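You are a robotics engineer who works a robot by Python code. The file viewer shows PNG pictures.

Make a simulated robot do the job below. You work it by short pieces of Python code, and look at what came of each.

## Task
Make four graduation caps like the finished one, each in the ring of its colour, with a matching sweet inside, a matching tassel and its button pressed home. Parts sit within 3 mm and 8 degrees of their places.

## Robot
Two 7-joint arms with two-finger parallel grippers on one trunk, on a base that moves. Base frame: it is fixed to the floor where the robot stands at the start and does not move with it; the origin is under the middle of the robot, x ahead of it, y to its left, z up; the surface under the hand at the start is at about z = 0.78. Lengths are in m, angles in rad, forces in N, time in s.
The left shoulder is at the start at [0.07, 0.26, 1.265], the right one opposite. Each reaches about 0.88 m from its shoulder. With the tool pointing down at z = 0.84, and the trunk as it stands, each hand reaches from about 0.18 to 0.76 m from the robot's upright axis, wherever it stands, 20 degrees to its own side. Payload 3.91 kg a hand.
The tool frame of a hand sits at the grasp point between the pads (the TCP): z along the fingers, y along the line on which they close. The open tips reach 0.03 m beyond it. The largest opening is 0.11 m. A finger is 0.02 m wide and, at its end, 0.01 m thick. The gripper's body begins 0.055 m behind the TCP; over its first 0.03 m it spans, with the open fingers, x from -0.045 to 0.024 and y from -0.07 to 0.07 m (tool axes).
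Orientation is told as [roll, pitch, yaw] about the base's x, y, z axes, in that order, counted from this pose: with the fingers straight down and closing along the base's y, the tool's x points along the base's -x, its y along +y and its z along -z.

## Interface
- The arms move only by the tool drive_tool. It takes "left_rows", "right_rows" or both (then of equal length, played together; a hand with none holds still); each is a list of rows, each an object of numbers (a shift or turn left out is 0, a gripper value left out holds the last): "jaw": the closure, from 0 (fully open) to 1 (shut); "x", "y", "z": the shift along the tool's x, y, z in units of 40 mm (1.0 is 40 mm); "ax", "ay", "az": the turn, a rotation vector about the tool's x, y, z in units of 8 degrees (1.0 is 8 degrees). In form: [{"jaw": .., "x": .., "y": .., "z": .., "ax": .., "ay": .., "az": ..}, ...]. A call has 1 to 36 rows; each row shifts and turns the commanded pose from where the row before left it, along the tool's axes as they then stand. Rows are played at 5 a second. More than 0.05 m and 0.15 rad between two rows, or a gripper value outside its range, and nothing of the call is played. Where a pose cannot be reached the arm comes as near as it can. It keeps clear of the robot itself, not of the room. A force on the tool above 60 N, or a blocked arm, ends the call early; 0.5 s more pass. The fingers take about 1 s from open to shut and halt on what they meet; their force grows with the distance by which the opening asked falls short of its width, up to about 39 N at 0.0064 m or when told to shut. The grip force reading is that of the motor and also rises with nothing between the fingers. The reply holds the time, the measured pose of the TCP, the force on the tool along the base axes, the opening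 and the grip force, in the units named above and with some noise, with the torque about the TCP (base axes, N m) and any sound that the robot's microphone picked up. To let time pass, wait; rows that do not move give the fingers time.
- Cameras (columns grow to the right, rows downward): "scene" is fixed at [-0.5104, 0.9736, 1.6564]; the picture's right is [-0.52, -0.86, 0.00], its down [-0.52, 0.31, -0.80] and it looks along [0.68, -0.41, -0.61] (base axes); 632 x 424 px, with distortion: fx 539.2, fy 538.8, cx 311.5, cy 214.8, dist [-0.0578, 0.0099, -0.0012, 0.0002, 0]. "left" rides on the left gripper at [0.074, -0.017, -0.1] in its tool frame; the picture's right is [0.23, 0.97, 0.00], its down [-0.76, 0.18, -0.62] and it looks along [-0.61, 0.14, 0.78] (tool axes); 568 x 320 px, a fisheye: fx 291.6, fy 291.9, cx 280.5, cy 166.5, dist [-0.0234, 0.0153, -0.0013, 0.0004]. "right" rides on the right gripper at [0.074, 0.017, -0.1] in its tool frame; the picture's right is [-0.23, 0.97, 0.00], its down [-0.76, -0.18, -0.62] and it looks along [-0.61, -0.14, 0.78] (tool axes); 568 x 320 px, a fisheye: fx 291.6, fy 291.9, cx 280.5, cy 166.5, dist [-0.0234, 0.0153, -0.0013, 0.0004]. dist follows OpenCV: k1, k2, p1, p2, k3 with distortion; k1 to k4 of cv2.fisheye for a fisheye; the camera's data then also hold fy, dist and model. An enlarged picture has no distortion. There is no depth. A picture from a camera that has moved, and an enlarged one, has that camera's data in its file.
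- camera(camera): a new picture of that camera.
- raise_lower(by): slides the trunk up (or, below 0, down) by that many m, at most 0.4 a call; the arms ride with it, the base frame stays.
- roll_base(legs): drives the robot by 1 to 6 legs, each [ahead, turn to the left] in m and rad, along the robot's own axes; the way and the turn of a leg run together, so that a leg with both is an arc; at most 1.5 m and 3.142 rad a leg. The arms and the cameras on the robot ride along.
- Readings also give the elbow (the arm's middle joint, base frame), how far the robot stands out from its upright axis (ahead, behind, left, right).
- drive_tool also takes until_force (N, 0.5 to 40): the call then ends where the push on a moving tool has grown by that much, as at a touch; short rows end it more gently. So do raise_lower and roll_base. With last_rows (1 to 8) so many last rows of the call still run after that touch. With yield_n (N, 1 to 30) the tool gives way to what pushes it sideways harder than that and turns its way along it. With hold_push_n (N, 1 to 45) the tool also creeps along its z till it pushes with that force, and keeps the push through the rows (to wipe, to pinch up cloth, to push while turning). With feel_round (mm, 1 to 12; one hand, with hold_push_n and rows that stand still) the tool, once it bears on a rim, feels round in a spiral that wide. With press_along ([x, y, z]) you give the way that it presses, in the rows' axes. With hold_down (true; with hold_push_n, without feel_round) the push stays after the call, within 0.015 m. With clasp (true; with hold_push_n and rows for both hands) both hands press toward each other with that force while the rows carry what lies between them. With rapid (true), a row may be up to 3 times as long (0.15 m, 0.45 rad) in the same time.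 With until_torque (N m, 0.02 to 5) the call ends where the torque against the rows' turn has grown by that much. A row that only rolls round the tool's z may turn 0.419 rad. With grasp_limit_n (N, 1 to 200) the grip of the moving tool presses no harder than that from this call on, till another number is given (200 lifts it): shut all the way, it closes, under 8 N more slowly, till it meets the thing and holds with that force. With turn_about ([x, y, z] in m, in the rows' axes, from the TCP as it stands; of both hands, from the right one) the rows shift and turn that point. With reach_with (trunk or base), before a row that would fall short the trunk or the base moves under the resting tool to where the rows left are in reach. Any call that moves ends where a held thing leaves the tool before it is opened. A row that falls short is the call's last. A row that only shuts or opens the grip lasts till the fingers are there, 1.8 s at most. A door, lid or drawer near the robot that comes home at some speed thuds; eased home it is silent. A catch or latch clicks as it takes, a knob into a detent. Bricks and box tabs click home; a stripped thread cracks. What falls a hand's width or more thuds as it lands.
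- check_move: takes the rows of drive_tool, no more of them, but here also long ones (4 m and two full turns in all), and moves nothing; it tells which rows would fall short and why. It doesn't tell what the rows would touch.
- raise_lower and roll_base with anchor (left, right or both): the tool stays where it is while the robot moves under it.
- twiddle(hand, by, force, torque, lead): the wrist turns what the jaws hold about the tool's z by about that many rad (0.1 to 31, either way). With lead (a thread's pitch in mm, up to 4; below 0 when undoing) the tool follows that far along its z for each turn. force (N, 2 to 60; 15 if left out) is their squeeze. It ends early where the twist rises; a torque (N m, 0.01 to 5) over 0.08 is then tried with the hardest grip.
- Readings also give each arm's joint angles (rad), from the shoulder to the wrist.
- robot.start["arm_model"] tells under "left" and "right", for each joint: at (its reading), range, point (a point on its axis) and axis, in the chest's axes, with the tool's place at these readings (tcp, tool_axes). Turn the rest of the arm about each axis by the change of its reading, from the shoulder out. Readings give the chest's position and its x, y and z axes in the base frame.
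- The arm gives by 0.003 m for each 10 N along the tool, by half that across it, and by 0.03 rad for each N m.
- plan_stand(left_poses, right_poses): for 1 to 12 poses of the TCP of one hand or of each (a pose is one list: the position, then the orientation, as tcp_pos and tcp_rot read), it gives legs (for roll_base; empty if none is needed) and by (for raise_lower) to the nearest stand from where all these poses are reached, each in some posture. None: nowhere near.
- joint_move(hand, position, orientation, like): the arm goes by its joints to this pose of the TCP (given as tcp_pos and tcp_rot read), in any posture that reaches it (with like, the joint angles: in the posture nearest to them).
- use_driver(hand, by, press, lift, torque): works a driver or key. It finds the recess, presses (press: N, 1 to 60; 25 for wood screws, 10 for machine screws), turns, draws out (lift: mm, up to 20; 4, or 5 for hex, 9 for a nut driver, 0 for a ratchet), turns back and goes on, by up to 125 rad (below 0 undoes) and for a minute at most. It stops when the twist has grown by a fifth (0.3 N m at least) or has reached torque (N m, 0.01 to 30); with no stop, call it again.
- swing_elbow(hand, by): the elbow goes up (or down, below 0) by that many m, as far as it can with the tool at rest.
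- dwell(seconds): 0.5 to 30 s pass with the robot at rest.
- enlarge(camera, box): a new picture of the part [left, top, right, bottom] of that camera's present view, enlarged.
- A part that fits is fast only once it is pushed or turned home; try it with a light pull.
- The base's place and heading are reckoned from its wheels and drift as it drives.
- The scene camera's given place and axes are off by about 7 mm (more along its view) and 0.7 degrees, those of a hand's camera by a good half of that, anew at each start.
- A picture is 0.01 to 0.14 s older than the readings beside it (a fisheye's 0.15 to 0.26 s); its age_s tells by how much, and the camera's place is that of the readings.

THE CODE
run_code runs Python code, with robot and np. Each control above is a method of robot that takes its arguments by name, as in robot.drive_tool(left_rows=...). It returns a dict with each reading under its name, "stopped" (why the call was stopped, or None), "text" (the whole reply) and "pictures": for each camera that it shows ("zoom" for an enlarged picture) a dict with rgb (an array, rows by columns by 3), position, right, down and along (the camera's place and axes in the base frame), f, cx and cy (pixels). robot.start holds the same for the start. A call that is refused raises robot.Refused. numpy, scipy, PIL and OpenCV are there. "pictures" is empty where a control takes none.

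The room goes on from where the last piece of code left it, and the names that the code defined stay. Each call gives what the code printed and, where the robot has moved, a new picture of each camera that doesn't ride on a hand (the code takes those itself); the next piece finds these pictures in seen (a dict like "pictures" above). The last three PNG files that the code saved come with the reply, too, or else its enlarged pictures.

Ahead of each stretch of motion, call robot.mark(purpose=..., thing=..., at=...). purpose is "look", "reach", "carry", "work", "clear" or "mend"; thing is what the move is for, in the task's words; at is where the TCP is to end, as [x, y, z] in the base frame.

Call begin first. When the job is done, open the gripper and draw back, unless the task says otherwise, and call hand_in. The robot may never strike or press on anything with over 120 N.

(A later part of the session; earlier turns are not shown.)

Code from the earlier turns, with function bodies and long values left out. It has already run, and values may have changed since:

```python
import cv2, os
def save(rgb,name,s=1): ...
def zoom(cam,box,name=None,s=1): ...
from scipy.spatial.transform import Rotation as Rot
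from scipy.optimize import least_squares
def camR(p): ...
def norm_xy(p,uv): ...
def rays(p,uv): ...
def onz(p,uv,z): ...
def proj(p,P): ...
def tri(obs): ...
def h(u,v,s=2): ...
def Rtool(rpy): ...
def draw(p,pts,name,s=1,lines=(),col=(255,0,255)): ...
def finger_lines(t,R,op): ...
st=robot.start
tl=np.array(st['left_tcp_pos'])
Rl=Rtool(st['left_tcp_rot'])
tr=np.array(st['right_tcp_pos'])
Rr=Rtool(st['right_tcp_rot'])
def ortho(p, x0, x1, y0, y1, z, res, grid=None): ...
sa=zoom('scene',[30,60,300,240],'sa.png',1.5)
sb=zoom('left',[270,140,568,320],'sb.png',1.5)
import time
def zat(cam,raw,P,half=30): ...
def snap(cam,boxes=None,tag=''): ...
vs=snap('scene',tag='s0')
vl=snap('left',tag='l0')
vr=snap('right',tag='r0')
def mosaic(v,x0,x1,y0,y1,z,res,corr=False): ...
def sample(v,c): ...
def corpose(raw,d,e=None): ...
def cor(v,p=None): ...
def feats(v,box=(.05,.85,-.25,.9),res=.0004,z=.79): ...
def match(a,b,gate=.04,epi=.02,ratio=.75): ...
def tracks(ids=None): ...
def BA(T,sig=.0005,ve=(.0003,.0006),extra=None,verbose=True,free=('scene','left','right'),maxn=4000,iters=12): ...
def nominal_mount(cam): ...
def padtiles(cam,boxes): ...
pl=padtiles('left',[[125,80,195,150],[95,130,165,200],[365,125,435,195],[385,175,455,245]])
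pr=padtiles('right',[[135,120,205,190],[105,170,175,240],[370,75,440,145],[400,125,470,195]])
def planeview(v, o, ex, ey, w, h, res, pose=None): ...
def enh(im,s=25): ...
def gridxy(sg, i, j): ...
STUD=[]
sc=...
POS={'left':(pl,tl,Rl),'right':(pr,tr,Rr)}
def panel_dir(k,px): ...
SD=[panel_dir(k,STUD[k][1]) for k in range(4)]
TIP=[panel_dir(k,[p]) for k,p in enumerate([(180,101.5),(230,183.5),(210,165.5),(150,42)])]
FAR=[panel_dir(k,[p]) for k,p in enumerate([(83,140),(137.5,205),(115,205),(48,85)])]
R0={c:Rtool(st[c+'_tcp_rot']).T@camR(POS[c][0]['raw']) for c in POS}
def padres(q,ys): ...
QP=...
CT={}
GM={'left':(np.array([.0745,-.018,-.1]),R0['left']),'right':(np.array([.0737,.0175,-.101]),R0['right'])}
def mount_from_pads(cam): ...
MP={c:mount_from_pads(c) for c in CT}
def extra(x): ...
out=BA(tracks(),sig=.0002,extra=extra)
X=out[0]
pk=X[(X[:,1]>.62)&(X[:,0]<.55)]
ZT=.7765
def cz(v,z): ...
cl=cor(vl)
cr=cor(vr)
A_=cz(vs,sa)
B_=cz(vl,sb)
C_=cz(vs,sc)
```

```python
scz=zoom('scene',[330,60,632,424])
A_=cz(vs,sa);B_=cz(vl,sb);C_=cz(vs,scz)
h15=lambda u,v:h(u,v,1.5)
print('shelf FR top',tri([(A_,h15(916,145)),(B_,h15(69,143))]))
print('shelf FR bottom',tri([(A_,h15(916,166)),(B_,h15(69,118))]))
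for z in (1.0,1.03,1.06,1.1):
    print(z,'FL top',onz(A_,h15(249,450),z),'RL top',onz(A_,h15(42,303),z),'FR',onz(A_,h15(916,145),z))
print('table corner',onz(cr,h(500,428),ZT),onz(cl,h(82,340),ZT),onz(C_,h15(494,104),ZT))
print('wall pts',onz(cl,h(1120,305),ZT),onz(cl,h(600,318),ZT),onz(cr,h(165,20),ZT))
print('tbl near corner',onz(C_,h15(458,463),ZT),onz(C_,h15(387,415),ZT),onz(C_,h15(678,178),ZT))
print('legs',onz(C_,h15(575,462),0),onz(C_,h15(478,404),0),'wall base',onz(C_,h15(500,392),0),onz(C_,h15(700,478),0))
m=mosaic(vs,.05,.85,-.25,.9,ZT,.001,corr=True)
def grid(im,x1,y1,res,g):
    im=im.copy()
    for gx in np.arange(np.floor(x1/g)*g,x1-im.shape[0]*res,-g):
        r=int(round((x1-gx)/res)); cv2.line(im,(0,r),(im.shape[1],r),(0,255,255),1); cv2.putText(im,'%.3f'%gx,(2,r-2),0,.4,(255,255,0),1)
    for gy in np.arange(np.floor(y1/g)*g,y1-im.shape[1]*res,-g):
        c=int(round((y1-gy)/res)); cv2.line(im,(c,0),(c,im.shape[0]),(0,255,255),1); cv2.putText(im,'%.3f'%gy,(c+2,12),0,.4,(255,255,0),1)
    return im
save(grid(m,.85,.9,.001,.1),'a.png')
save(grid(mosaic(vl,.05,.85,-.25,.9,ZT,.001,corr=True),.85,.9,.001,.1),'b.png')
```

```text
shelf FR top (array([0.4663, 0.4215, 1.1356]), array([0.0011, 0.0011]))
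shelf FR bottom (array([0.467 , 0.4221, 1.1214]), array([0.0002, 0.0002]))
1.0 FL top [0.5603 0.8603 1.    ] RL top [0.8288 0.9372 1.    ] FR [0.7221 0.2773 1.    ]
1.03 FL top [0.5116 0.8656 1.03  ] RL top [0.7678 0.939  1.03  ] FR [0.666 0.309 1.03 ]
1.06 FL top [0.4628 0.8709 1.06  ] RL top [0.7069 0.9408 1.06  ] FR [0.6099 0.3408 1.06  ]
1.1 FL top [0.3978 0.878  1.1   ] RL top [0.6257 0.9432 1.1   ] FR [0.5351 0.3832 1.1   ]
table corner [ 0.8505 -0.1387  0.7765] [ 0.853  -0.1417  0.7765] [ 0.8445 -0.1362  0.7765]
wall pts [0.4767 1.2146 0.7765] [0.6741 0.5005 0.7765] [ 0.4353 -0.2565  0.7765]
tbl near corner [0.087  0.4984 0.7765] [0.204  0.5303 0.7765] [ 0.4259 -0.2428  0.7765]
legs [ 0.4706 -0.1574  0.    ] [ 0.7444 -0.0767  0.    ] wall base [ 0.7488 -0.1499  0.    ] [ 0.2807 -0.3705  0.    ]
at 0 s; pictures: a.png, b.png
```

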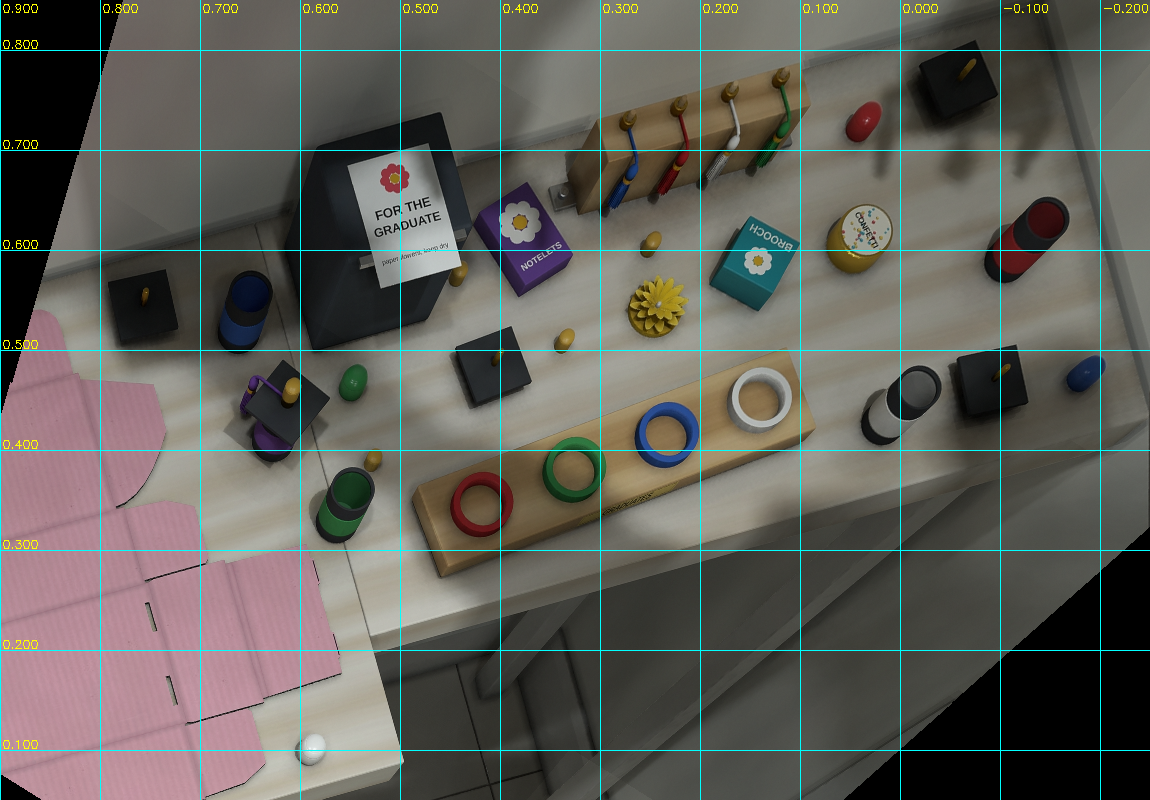

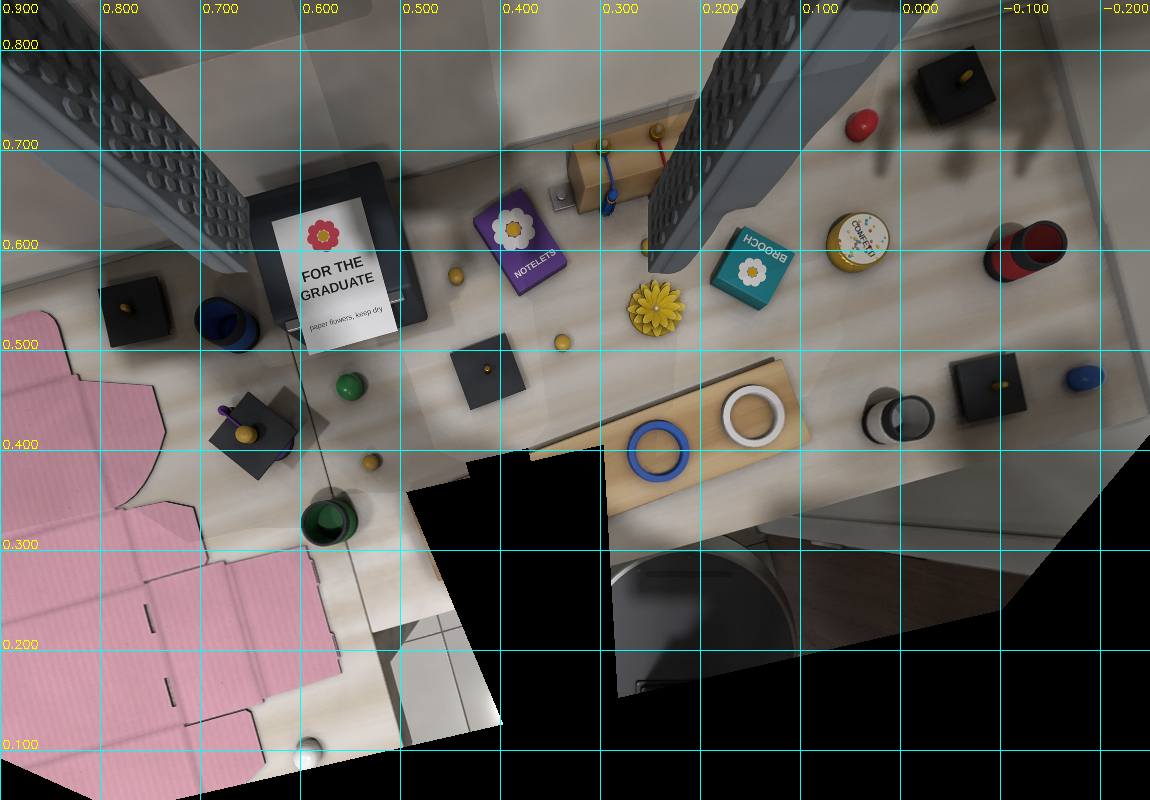

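```python
HD=np.deg2rad(15.6); RU=Rot.from_euler('z',HD).as_matrix()
def uw(P): return np.array(P)@RU
def xyz(U): return np.array(U)@RU.T
AM=st['arm_model']
def fk(hand,q):
    am=AM[hand]; R=np.eye(3); t=np.zeros(3); pts=[];axs=[]
    for i in range(7):
        p=np.array(am['point'][i]);a=np.array(am['axis'][i]);a=a/np.linalg.norm(a)
        pts.append(R@p+t); axs.append(R@a)
        Ri=Rot.from_rotvec(a*(q[i]-am['at'][i])).as_matrix()
        t=R@(p-Ri@p)+t; R=R@Ri
    return R@np.array(am['tcp'])+t, R@np.array(am['tool_axes']).T, np.array(pts), np.array(axs)
for hd in ('left','right'):
    t,R,P,A=fk(hd,AM[hd]['at']); print(hd,np.linalg.norm(np.diff(np.vstack([P,t]),axis=0),axis=1))
    t,R,P,A=fk(hd,np.zeros(7)); print(t,R,P,A,sep='\n')
r=robot.check_move(left_rows=[{'x':2.5},{'z':5}]); print(r)
r=robot.plan_stand(left_poses=[[.538,.76,.81,0,-.4,.27],[.098,.592,.81,0,0,.27],[.435,.16,.85,0,0,.27]],right_poses=[[.76,-.052,.81,0,-.4,.27],[.333,.428,.85,0,0,.8],[.47,-.18,.81,0,0,.27]]); print(r)
```

```text
left [0.0724 0.1136 0.2666 0.2342 0.0776 0.055  0.135 ]
[ 0.0698  0.26   -0.878 ]
[[-1.      0.0002  0.0002]
 [ 0.0002  1.      0.0002]
 [-0.0002  0.0002 -1.    ]]
[[ 0.0698  0.1875  0.0001]
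 [ 0.0698  0.2599  0.0001]
 [ 0.0698  0.26   -0.1135]
 [ 0.1008  0.26   -0.3783]
 [ 0.0698  0.2601 -0.6104]
 [ 0.0699  0.26   -0.688 ]
 [ 0.0699  0.2601 -0.743 ]]
[[ 0.     -1.     -0.0002]
 [ 1.     -0.      0.0001]
 [-0.0001 -0.0001  1.    ]
 [-0.0001 -1.     -0.0001]
 [ 1.     -0.0001  0.0002]
 [-0.0001 -1.     -0.0002]
 [-0.0002 -0.0002  1.    ]]
right [0.0723 0.1135 0.2667 0.2341 0.0776 0.055  0.135 ]
[ 0.0698 -0.26   -0.878 ]
[[-1.     -0.      0.0001]
 [-0.      1.      0.0002]
 [-0.0001  0.0002 -1.    ]]
[[ 0.0698 -0.1881  0.    ]
 [ 0.0698 -0.2604 -0.    ]
 [ 0.0698 -0.2604 -0.1135]
 [ 0.1008 -0.2603 -0.3784]
 [ 0.0698 -0.2602 -0.6105]
 [ 0.0698 -0.2602 -0.688 ]
 [ 0.0698 -0.2601 -0.743 ]]
[[ 0.     -1.     -0.0002]
 [-1.      0.     -0.0002]
 [ 0.0001  0.0003 -1.    ]
 [ 0.     -1.     -0.0002]
 [-1.     -0.     -0.    ]
 [ 0.     -1.     -0.0002]
 [ 0.0001  0.0002 -1.    ]]
{'stopped': None, 'text': 'every row is in reach', 'every row is in reach': '', 'pictures': {}}
{'stopped': None, 'text': 'legs: [[0.0, 0.983], [0.2704, 0.0], [0.0, -0.721]]\nby: -0.7', 'legs': [[0.0, 0.983], [0.2704, 0.0], [0.0, -0.721]], 'by': -0.7, 'pictures': {}}
at 0 s; pictures: scene
```

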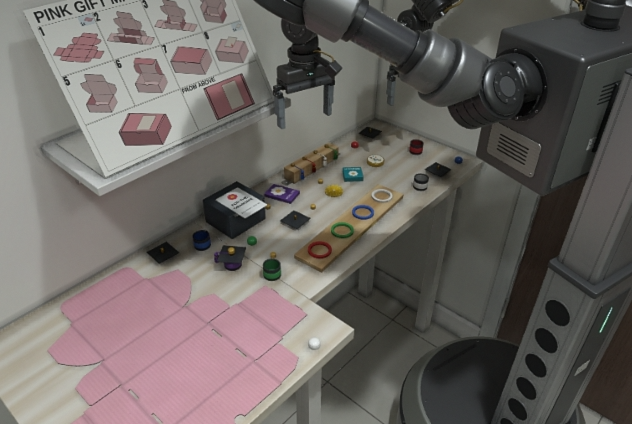

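```python
ra=zoom('scene',[240,0,560,213])
ch=np.array(st['chest position'])
Ls=[]
for hd in ('left','right'):
    t,R,P,A=fk(hd,AM[hd]['at']); Ls.append(np.vstack([P,t])+ch)
draw(cz(vs,ra),[p for L in Ls for p in L],'a.png',2,Ls)
rb=zoom('scene',[380,256,632,424])
tt=np.linspace(0,2*np.pi,60)
draw(cz(vs,rb),[],'b.png',1.5,[np.c_[.27*np.cos(tt),.27*np.sin(tt),np.full(60,z)] for z in (0,.3)])
rc=zoom('left',[0,0,120,120],'c.png',1.5)
```

```text
at 0 s; pictures: a.png, b.png, c.png
```

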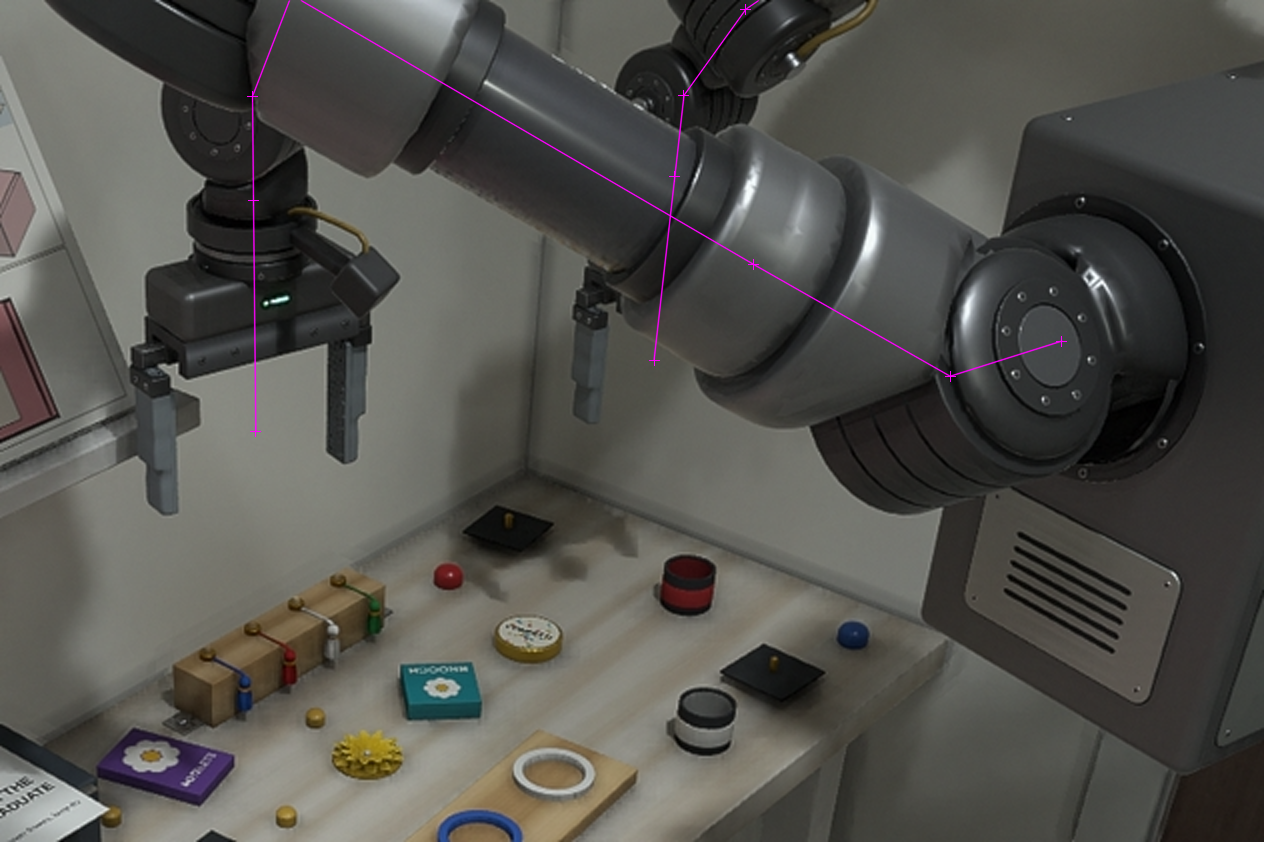

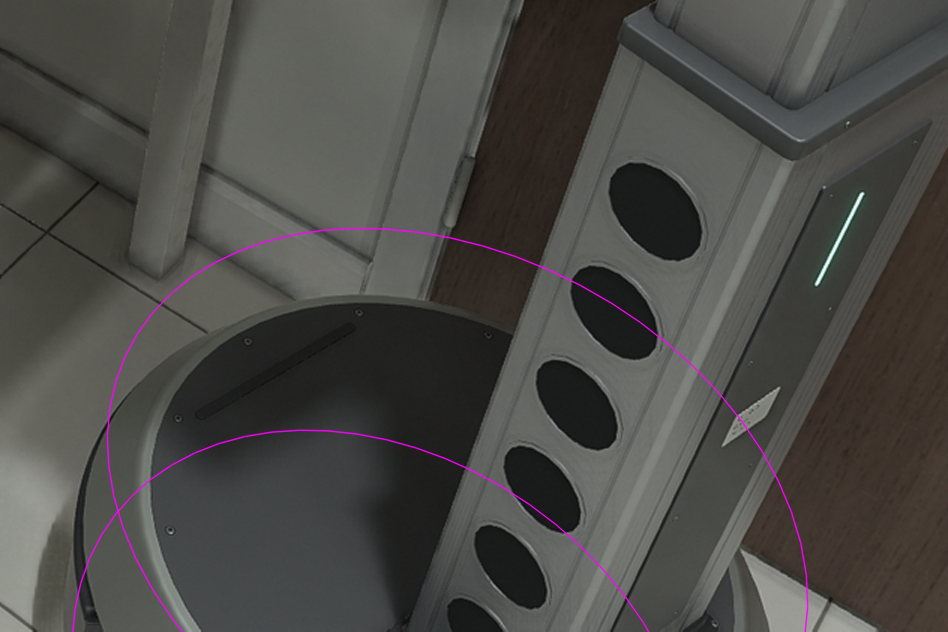

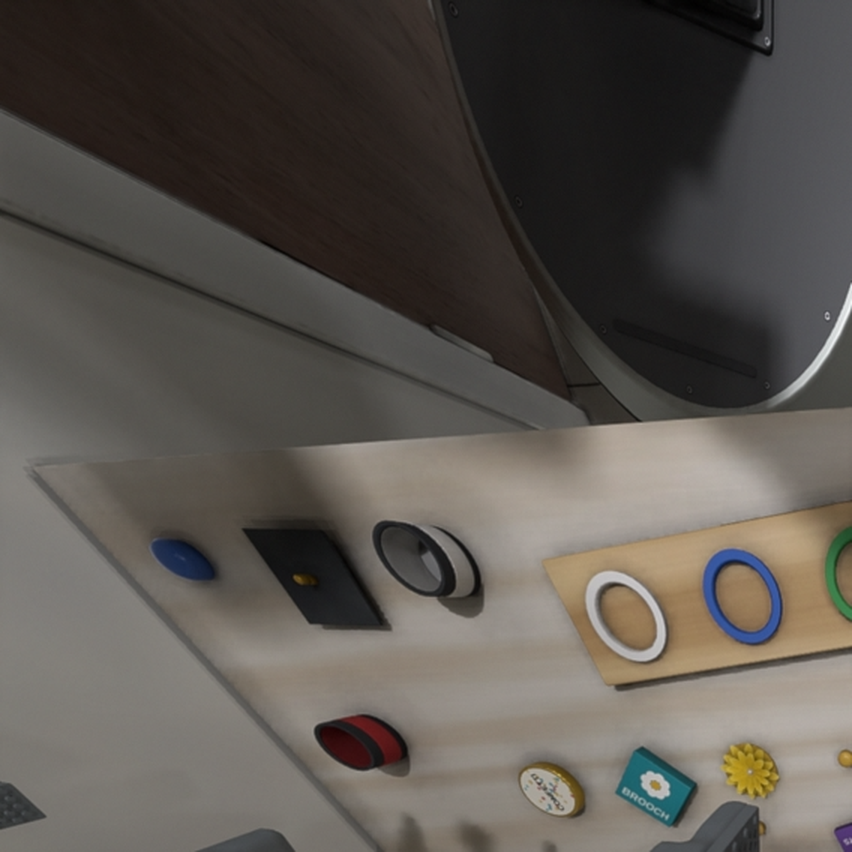

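```python
def tile_at(v,P,size):
    c=cor(v); u=proj(c,P); dist=np.linalg.norm(np.array(P)-c['position'])
    cam=v['cam']; W,H=v['raw']['rgb'].shape[1],v['raw']['rgb'].shape[0]
    half=max(size/2/dist*v['raw']['f']*1.15, 30 if cam!='scene' else 24)
    hx=half*(1.5 if cam=='scene' else 1)
    b=[max(0,u[0]-hx),max(0,u[1]-half),min(W,u[0]+hx),min(H,u[1]+half)]
    t=zoom(cam,[int(round(q)) for q in b]); t['prio']=200+t['f']*.05; v['tiles'].append(t); return t
def look(v,P,size,n=600,up=(0,0,1)):
    c=cor(v); a=np.array(P,float)-c['position']; dist=np.linalg.norm(a); a/=dist
    r=np.cross(a,np.array(up,float)+1e-3*RU[:,0]); r/=np.linalg.norm(r); d=np.cross(a,r)
    f=n*dist/size; p=dict(position=c['position'],right=r,down=d,along=a,f=f,cx=(n-1)/2,cy=(n-1)/2)
    g=(np.arange(n)-(n-1)/2)/f
    D=a+g[None,:,None]*r+g[:,None,None]*d
    p['rgb']=sample(v,(D@camR(c)).astype(np.float32)); return p
def circ(c,r,z=None,n=72,a0=0,a1=2*np.pi):
    t=np.linspace(a0,a1,n); z=c[2] if z is None else z
    return np.c_[c[0]+r*np.cos(t),c[1]+r*np.sin(t),np.full(n,z)]
def gam(im,g=.6): return (255*(im/255.)**g).astype(np.uint8)
def show(ps,name,lines=(),pts=(),g=.7,cols=None):
    ims_=[]
    for p in ps:
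        q=dict(p); q['rgb']=gam(p['rgb'],g); ims_.append(draw(q,pts,None,1,lines))
    cols=cols or len(ims_)
    while len(ims_)%cols: ims_.append(ims_[0]*0)
    save(np.vstack([np.hstack(ims_[i:i+cols]) for i in range(0,len(ims_),cols)]),name)
OBJ={'cup_green':(.327,.563,.795),'cup_blue':(.517,.66,.795),'cup_white':(.428,.017,.795),'cup_red':(.587,-.103,.795),'model':(.41,.628,.805),
'bd1':(.538,.76,.785),'bd2':(.478,.411,.785),'bd3':(.76,-.052,.785),'bd4':(.463,-.085,.785),
'sw_green':(.463,.549,.785),'sw_red':(.722,.042,.785),'sw_blue':(.472,-.18,.785),'sw_white':(.098,.592,.785),
'bt1':(.387,.528,.782),'bt2':(.573,.443,.782),'bt3':(.507,.337,.782),'bt4':(.603,.252,.782),
'ts_blue':(.665,.29,.81),'ts_red':(.68,.24,.81),'ts_white':(.693,.19,.81),'ts_green':(.706,.14,.81),
'r_red':(.333,.428,.79),'r_green':(.368,.337,.79),'r_blue':(.402,.247,.79),'r_white':(.436,.155,.79)}
t0=time.time()
for k,P in OBJ.items():
    for v in (vs,vl,vr):
        c=cor(v); u=proj(c,np.array(P)); H_,W_=v['raw']['rgb'].shape[:2]
        if 5<u[0]<W_-5 and 0<u[1]<H_-5: tile_at(v,np.array(P),.08)
print(time.time()-t0)
show([look(v,OBJ['cup_red'],.075,480) for v in (vs,vl,vr)]+[look(v,OBJ['r_white'],.075,480) for v in (vs,vl,vr)],'a.png',cols=3)
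show([look(v,OBJ['model'],.1,700) for v in (vs,vl)],'b.png')
show([look(v,OBJ['ts_blue'],.08,480) for v in (vs,vl,vr)]+[look(v,OBJ['bd2'],.09,480) for v in (vs,vl,vr)],'c.png',cols=3)
```

```text
28.24883270263672
at 0 s; pictures: a.png, b.png, c.png
```

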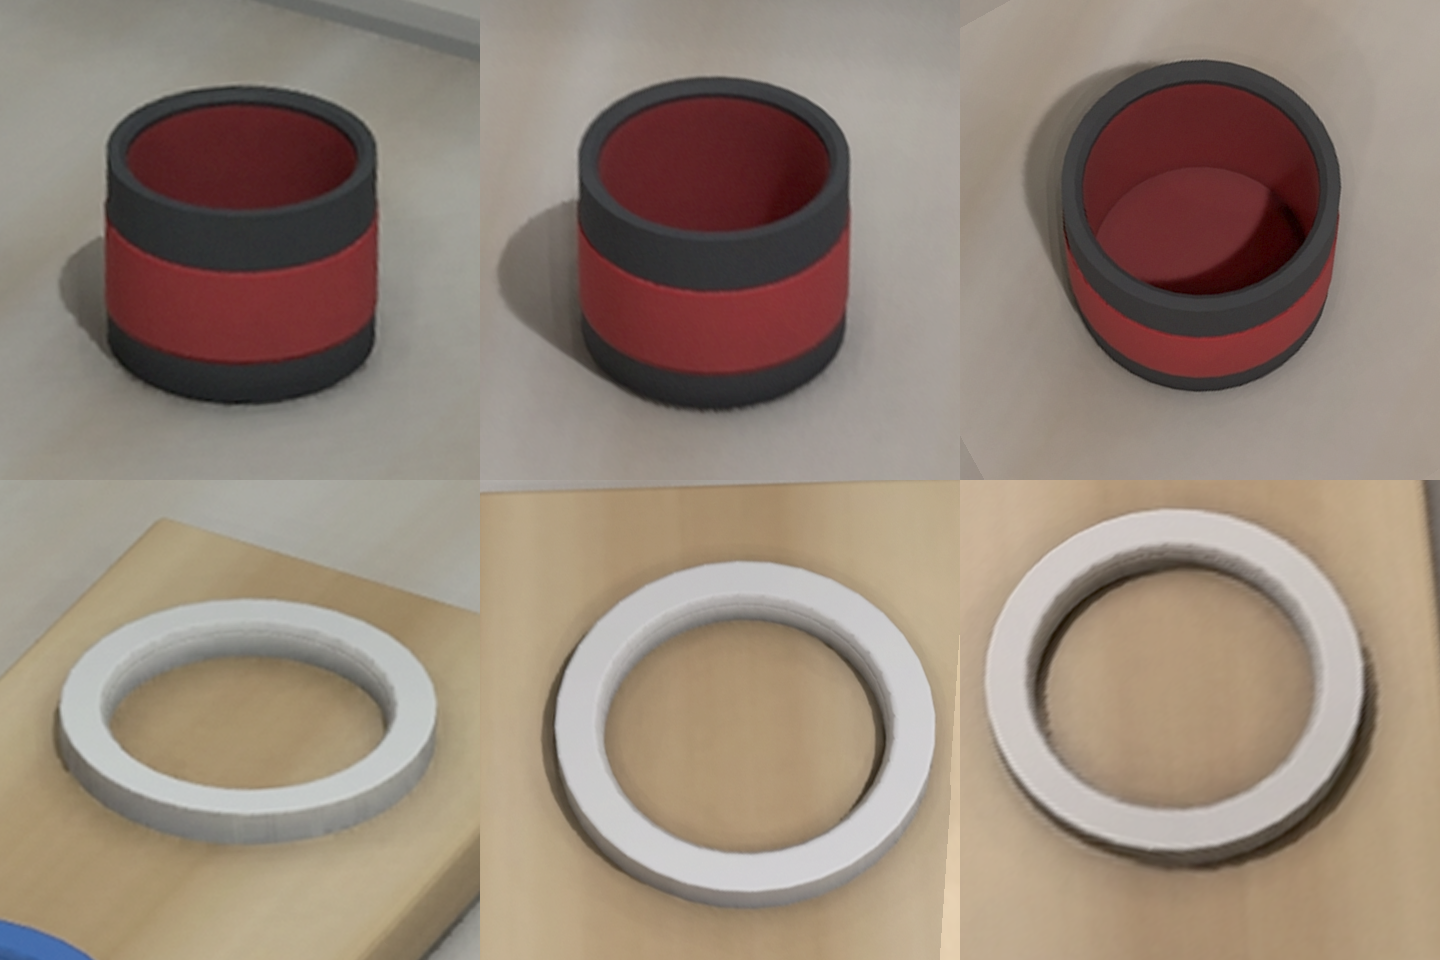

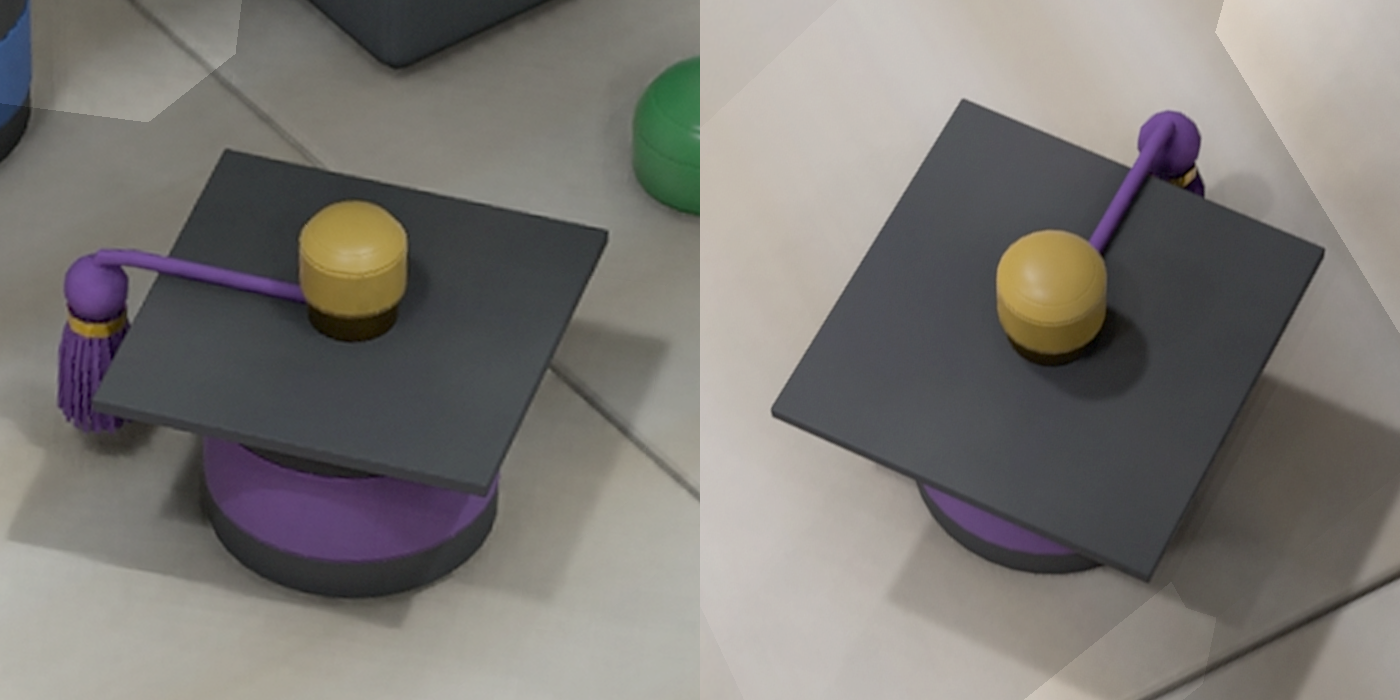

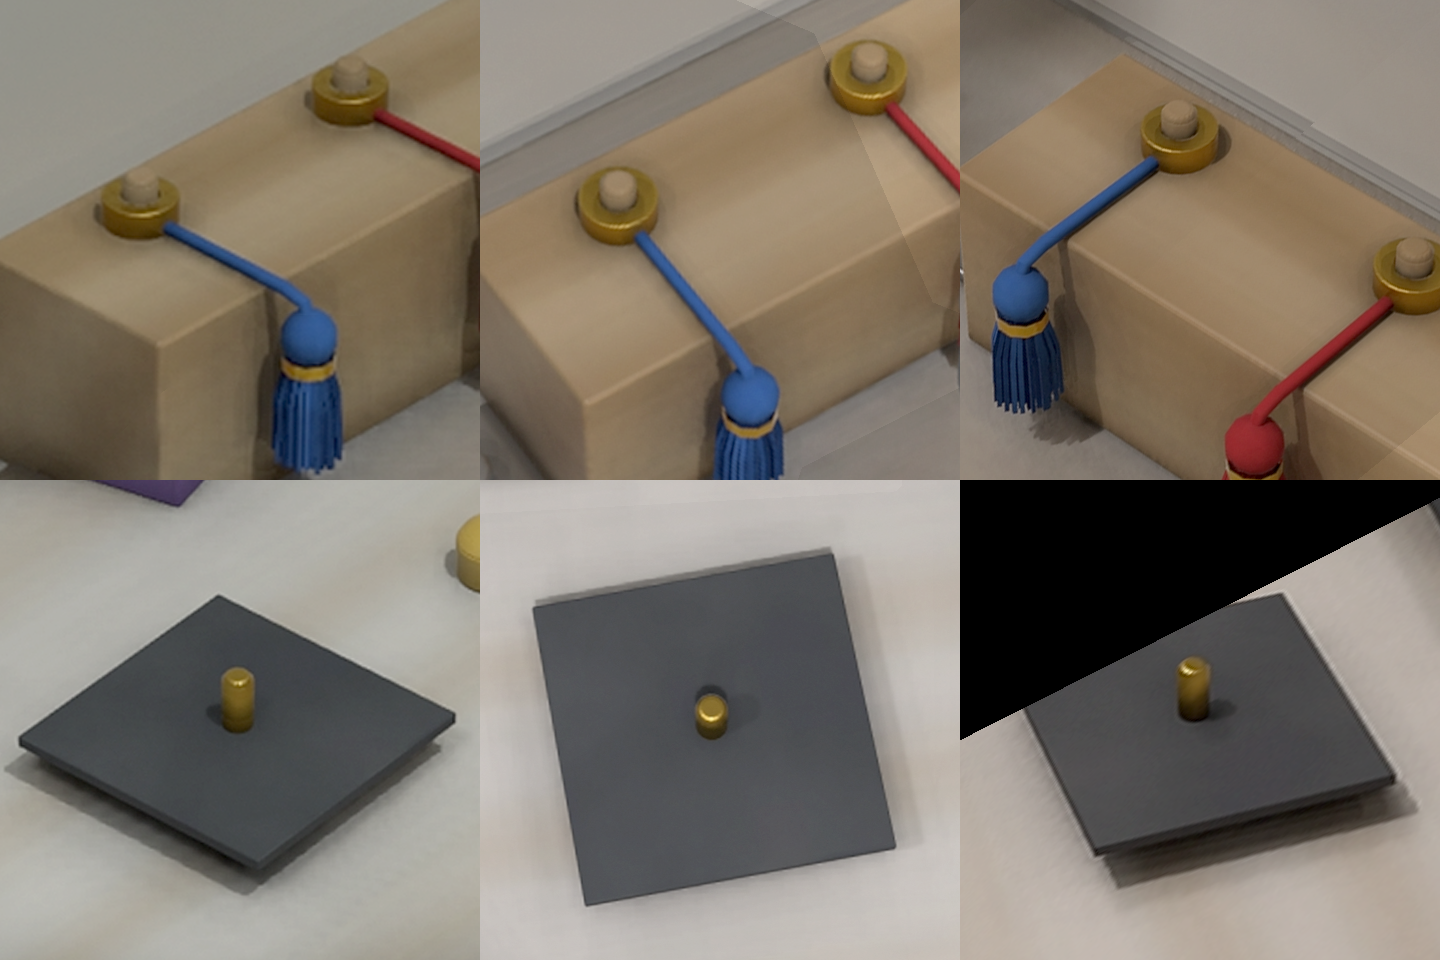

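```python
from scipy.spatial import ConvexHull
TH=np.arange(48)*2*np.pi/48
def rev(c,prof,R=None):
    prof=np.array(prof,float)
    P=np.stack([np.outer(prof[:,0],np.cos(TH)),np.outer(prof[:,0],np.sin(TH)),np.repeat(prof[:,1:2],len(TH),1)],-1).reshape(-1,3)
    if R is not None: P=P@R.T
    return P+np.array(c)
def hull2(p,P):
    uv=proj(p,P); H=ConvexHull(uv); return uv[H.vertices],H.equations
def hsamp(V,step):
    W=np.vstack([V,V[:1]]); L=np.r_[0,np.cumsum(np.linalg.norm(np.diff(W,axis=0),axis=1))]
    s=np.arange(0,L[-1],step); return np.c_[np.interp(s,L,W[:,0]),np.interp(s,L,W[:,1])]
def fit(model,x0,pics,ranges=(2,1,.5,.3),prior=None,name=None,minG=1.0,step=5,ret=False,cols=None):
    # x in mm / deg ; model(x)-> list of (pts3d in m, mask(normal,pts,pic) or None)
    x=np.array(x0,float); x00=x.copy()
    G=[cv2.GaussianBlur(255*(p['rgb'].astype(np.float32)/255)**.6,(0,0),1.0) for p in pics]
    c0=model(x)[0][0].mean(0)
    mmpx=[np.linalg.norm(c0-p['position'])/p['f']*1e3 for p in pics]
    for rg in ranges:
        E=[]
        for k,p in enumerate(pics):
            for j,(P,mask) in enumerate(model(x)):
                V,eq=hull2(p,P); S=hsamp(V,step); N=eq[np.argmax(S@eq[:,:2].T+eq[:,2],1),:2]
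                ok=(S>8).all(1)&(S[:,0]<p['rgb'].shape[1]-8)&(S[:,1]<p['rgb'].shape[0]-8)
                if mask is not None: ok&=mask(N,S,p)
                if 'occ' in p:
                    for O in p['occ']:
                        _,eo=hull2(p,O); ok&=(S@eo[:,:2].T+eo[:,2]).max(1)>(.4+rg*.5)/mmpx[k]
                S=S[ok];N=N[ok]
                if len(S)==0: continue
                rp=max(rg/mmpx[k],2.5); t=np.arange(-rp-1,rp+1.01,.5); T=np.c_[-N[:,1],N[:,0]]
                prof=0
                for o in (-2,0,2):
                    Q=S[:,None,:]+t[None,:,None]*N[:,None,:]+o*T[:,None,:]
                    prof=prof+cv2.remap(G[k],Q[...,0].astype(np.float32),Q[...,1].astype(np.float32),cv2.INTER_CUBIC)/3
                g=np.linalg.norm(prof[:,2:]-prof[:,:-2],axis=2); tt=t[1:-1]
                pk=np.zeros_like(g); pk[:,1:-1]=g[:,1:-1]*((g[:,1:-1]>=g[:,2:])&(g[:,1:-1]>g[:,:-2]))
                i=np.argmax(pk*np.exp(-.5*(tt/rp)**2),1); n=np.arange(len(S)); good=(pk[n,i]>minG)&(prof.min((1,2))>1); i=np.clip(i,1,len(tt)-2)
                a,b,c=g[n,i-1],g[n,i],g[n,i+1]; off=np.clip(.5*(a-c)/np.minimum(a-2*b+c,-1e-6),-1,1)*.5
                E.append((k,j,(S+(tt[i]+off)[:,None]*N)[good],np.sqrt(np.minimum(b[good]/6,1))))
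        def res(x):
            M=model(x); r=[]
            for k,j,Q,w in E:
                _,eq=hull2(pics[k],M[j][0]); r.append((Q@eq[:,:2].T+eq[:,2]).max(1)*mmpx[k]*w)
            return np.concatenate(r)
        def res2(x):
            r=res(x); s=max(rg/5,.06); r=np.sign(r)*s*np.sqrt(np.log1p((r/s)**2))/.3
            return np.r_[r,(x-x00)/np.array(prior if prior is not None else np.full(len(x),10.))]
        def jac(x):
            r0=res2(x); return np.array([(res2(x+.01*np.eye(len(x))[i])-r0)/.01 for i in range(len(x))]).T
        o=least_squares(res2,x,jac=jac,max_nfev=15); x=o.x
    r=res(x); info=(len(r),float(np.median(np.abs(r)).round(3)),float(np.mean(np.abs(r)<.15).round(2)))
    ims_=[]
    for k,p in enumerate(pics):
        im=gam(p['rgb'],.7).copy()
        for j,(P,mask) in enumerate(model(x)):
            V,eq=hull2(p,P)
            for q in hsamp(V,6): 
                if 0<=q[0]<im.shape[1]-1 and 0<=q[1]<im.shape[0]-1: im[int(q[1]):int(q[1])+2,int(q[0]):int(q[0])+2]=(255,0,255)
        for kk,j,Q,w in E:
            if kk==k:
                for q in Q:
                    if 0<=q[0]<im.shape[1]-1 and 0<=q[1]<im.shape[0]-1: im[int(round(q[1])),int(round(q[0]))]=(0,255,255)
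        ims_.append(im)
    fit.ims=ims_; fit.sd=np.sqrt(np.diag(np.linalg.inv(o.jac.T@o.jac)))
    if name: save(np.hstack(ims_),name)
    return x,info
UP=lambda N,S,p:N[:,1]<-.1
DN=lambda N,S,p:N[:,1]>.1
def cup_full(x):
    c=x[:3]*1e-3; r,hh,ri,ch,zi=x[3:8]*1e-3
    return [(rev(c,[(r-ch,0),(r,ch),(r,hh-ch),(r-ch,hh)]),None),(rev(c,[(ri,zi)]),UP)]
pics=[look(v,OBJ['cup_red'],.075,480) for v in (vs,vl,vr)]
print(fit(cup_full,[587,-103,776.5,21,34,18,.6,33],pics,(4,3,2,1,.5,.3),name='a.png',prior=[10,10,10,3,3,3,.3,3]))
def ring_full(x):
    c=x[:3]*1e-3; r,hh,ri,zi=x[3:7]*1e-3
    return [(rev(c,[(r,0),(r,-hh)]),None),(rev(c,[(r,0)]),DN),(rev(c,[(ri,0)]),lambda N,S,p:N[:,1]>.8),(rev(c,[(zi,-hh)]),lambda N,S,p:N[:,1]<-.6)]
pics=[look(v,(.436,.155,.795),.08,480) for v in (vs,vl,vr)]
print(fit(ring_full,[435,155,796,29.5,6,23,22],pics,(4,3,2,1,.5,.3),name='b.png'))
def sq(c,yaw,a,zs):
    R=Rot.from_euler('z',yaw,degrees=True).as_matrix()
    return np.array([(sx*a,sy*a,z) for sx in (1,-1) for sy in (1,-1) for z in zs])@R.T+c
def board_full(x):
    c=x[:3]*1e-3; a,t,rp,hp=x[4:8]*1e-3
    return [(sq(c,x[3],a,(0,-t)),None),(rev(c,[(rp,0),(rp,hp-.001),(rp-.001,hp)]),None)]
pics=[look(v,OBJ['bd2'],.1,480) for v in (vs,vl,vr)]
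print(fit(board_full,[479,411,784,19,29,2,3,13],pics,(4,3,2,1,.5,.3),name='c.png'))
```

```text
(array([ 589.1228, -105.3865,  775.2934,   21.2694,   34.2192,   21.1092,    0.7695,   33.8368]), (794, 0.065, 0.8))
(array([430.8486, 158.025 , 796.8729,  29.1098,  -0.5309,  22.699 ,  20.484 ]), (1137, 0.077, 0.74))
(array([476.6756, 412.3605, 785.1079,  20.4487,  29.2687,   1.9047,   2.8494,  12.2832]), (633, 0.038, 0.86))
at 0 s; pictures: a.png, b.png, c.png
```

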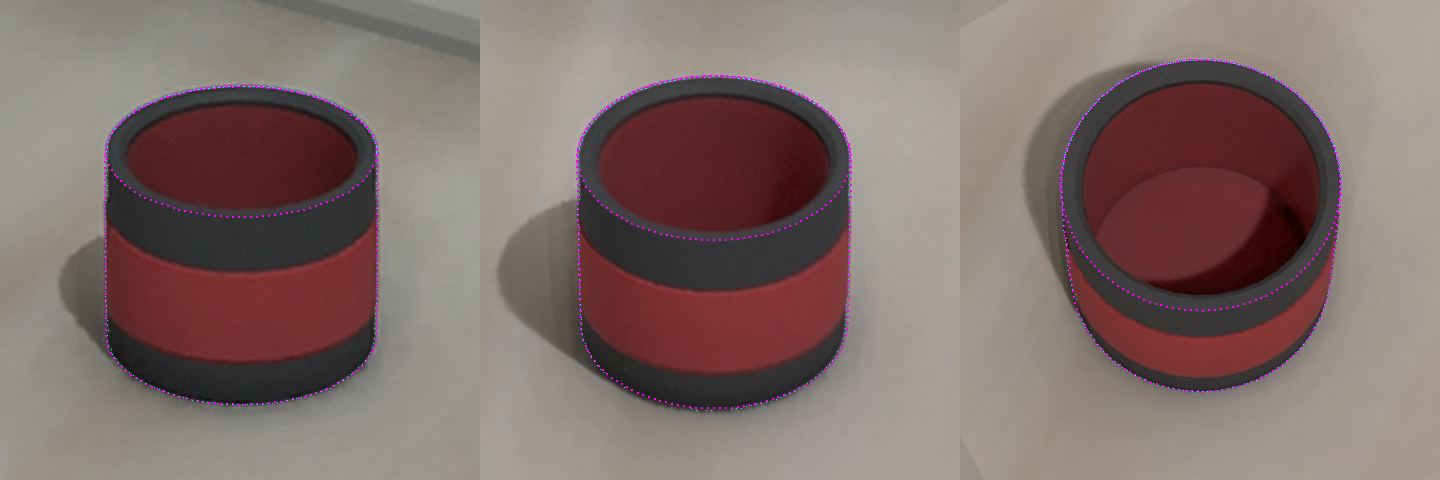

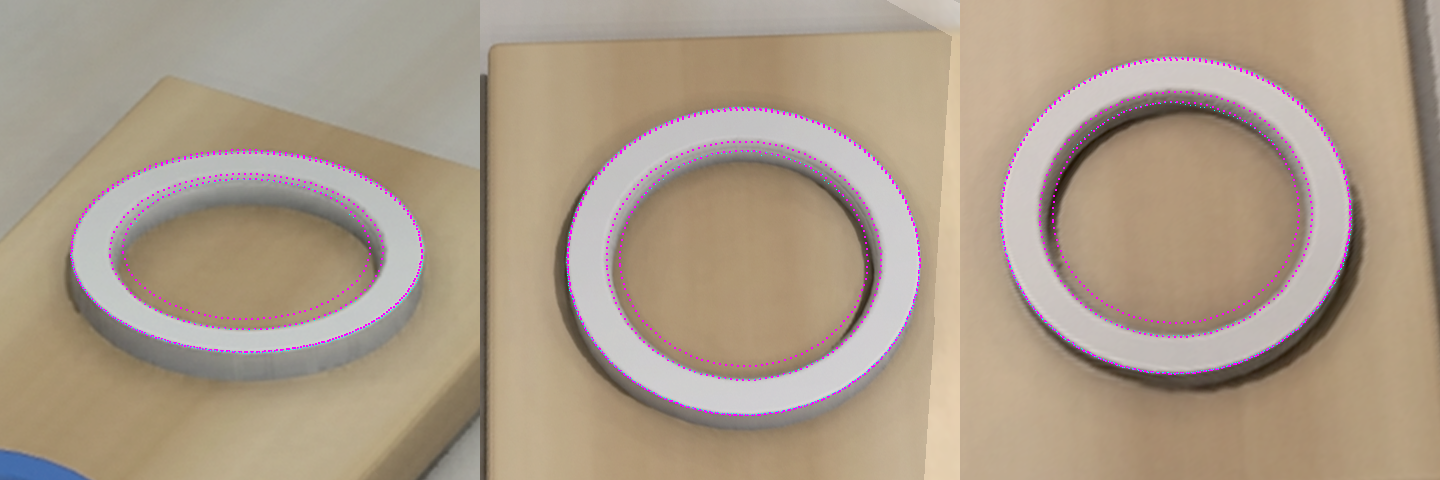

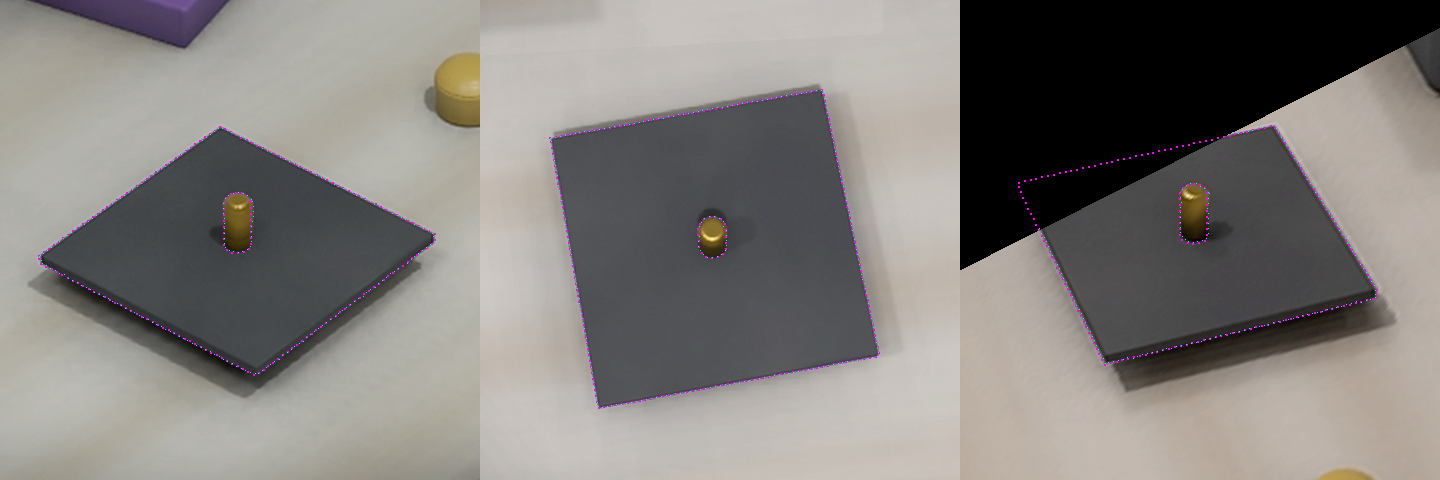

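```python
def dome(r,hc,ht,ch=.0005):
    return [(r-ch,0),(r,ch)]+[(r*np.cos(a),hc+(ht-hc)*np.sin(a)) for a in np.linspace(0,np.pi/2*.98,9)]
def dome_full(x):
    return [(rev(x[:3]*1e-3,dome(*(x[3:6]*1e-3))),None)]
allims=[]
pics=[look(v,OBJ['sw_red'],.05,320) for v in (vs,vl,vr)]
print('sweet',fit(dome_full,[720,43,776,12,8,17],pics,(4,3,2,1,.5,.3),prior=[10,10,2,3,3,3]));allims.append(np.hstack(fit.ims))
pics=[look(v,OBJ['bt3'],.035,320) for v in (vs,vl,vr)]
print('button',fit(dome_full,[507,338,776,7.7,7,12],pics,(3,2,1,.5,.3),prior=[10,10,2,3,3,3]));allims.append(np.hstack(fit.ims))
def tring_full(x):
    c=x[:3]*1e-3; r,hh,rp,hp=x[3:7]*1e-3
    return [(rev(c,[(r-.0003,0),(r,.0003),(r,hh-.0003),(r-.0003,hh)]),lambda N,S,p:N[:,1]>-.85),(rev(c,[(rp,hh),(rp,hp-.001),(rp-.001,hp)]),UP)]
L=[look(v,OBJ['ts_blue'],.08,480) for v in (vs,vl,vr)]
P,e=tri([(L[0],(141,212)),(L[1],(618-480,205)),(L[2],(1180-960,140))]); print(P,e)
print('head',tri([(L[0],(309,337)),(L[1],(750-480,395)),(L[2],(1021-960,293))]))
pics=[look(v,P,.03,320) for v in (vs,vl,vr)]
print('tring',fit(tring_full,[*(P*1e3-[0,0,2]),6.5,4,2.8,8],pics,(1,.5,.3),prior=[10,10,2,3,3,3,3]));allims.append(np.hstack(fit.ims))
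save(np.vstack(allims),'a.png',1.3)
L=[look(v,OBJ['model'],.1,700) for v in (vs,vl)]
print('corner',tri([(L[0],(607,231)),(L[1],(1149-700,572))]),tri([(L[0],(226,150)),(L[1],(1324-700,249))]),tri([(L[0],(95,404)),(L[1],(963-700,100))]))
print('head',tri([(L[0],(96,286)),(L[1],(1169-700,142))]))
def model_full(x):
    c=x[:3]*1e-3
    return [(sq(c,x[3],.0292,(0,-.002)),None),(rev(c+[0,0,x[4]*1e-3],dome(*(x[5:8]*1e-3))),None),(rev(c,[(.0065,0),(.0065,.004)]),lambda N,S,p:N[:,1]>.3)]
print('model',fit(model_full,[410,628,812,-37,4,7.7,7,12],L,(3,2,1,.5,.3),name='b.png',prior=[10,10,10,10,2,1,1,1]))
```

```text
sweet (array([721.4251,  42.118 , 775.6226,  12.5502,   7.1194,  16.4858]), (292, 0.095, 0.68))
button (array([506.0377, 338.2197, 774.6628,   7.5393,   7.6554,  12.224 ]), (275, 0.05, 0.89))
[0.6712 0.3056 0.8174] [0.0004 0.0003 0.0002]
head (array([0.6336, 0.2952, 0.8098]), array([0.0001, 0.0001, 0.0001]))
tring (array([670.9576, 305.6797, 815.5306,   6.5243,   5.1945,   2.9751,   9.2882]), (246, 0.045, 0.91))
corner (array([0.4146, 0.587 , 0.8116]), array([0.0004, 0.0004])) (array([0.451 , 0.6319, 0.8115]), array([0.0002, 0.0002])) (array([0.4056, 0.6684, 0.8111]), array([0.0004, 0.0004]))
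head (array([0.4345, 0.6578, 0.8064]), array([0.0002, 0.0002]))
model (array([410.1412, 627.689 , 811.5711, -38.9472,   5.3976,   7.6704,   7.6233,  12.2773]), (785, 0.055, 0.81))
at 0 s; pictures: a.png, b.png
```

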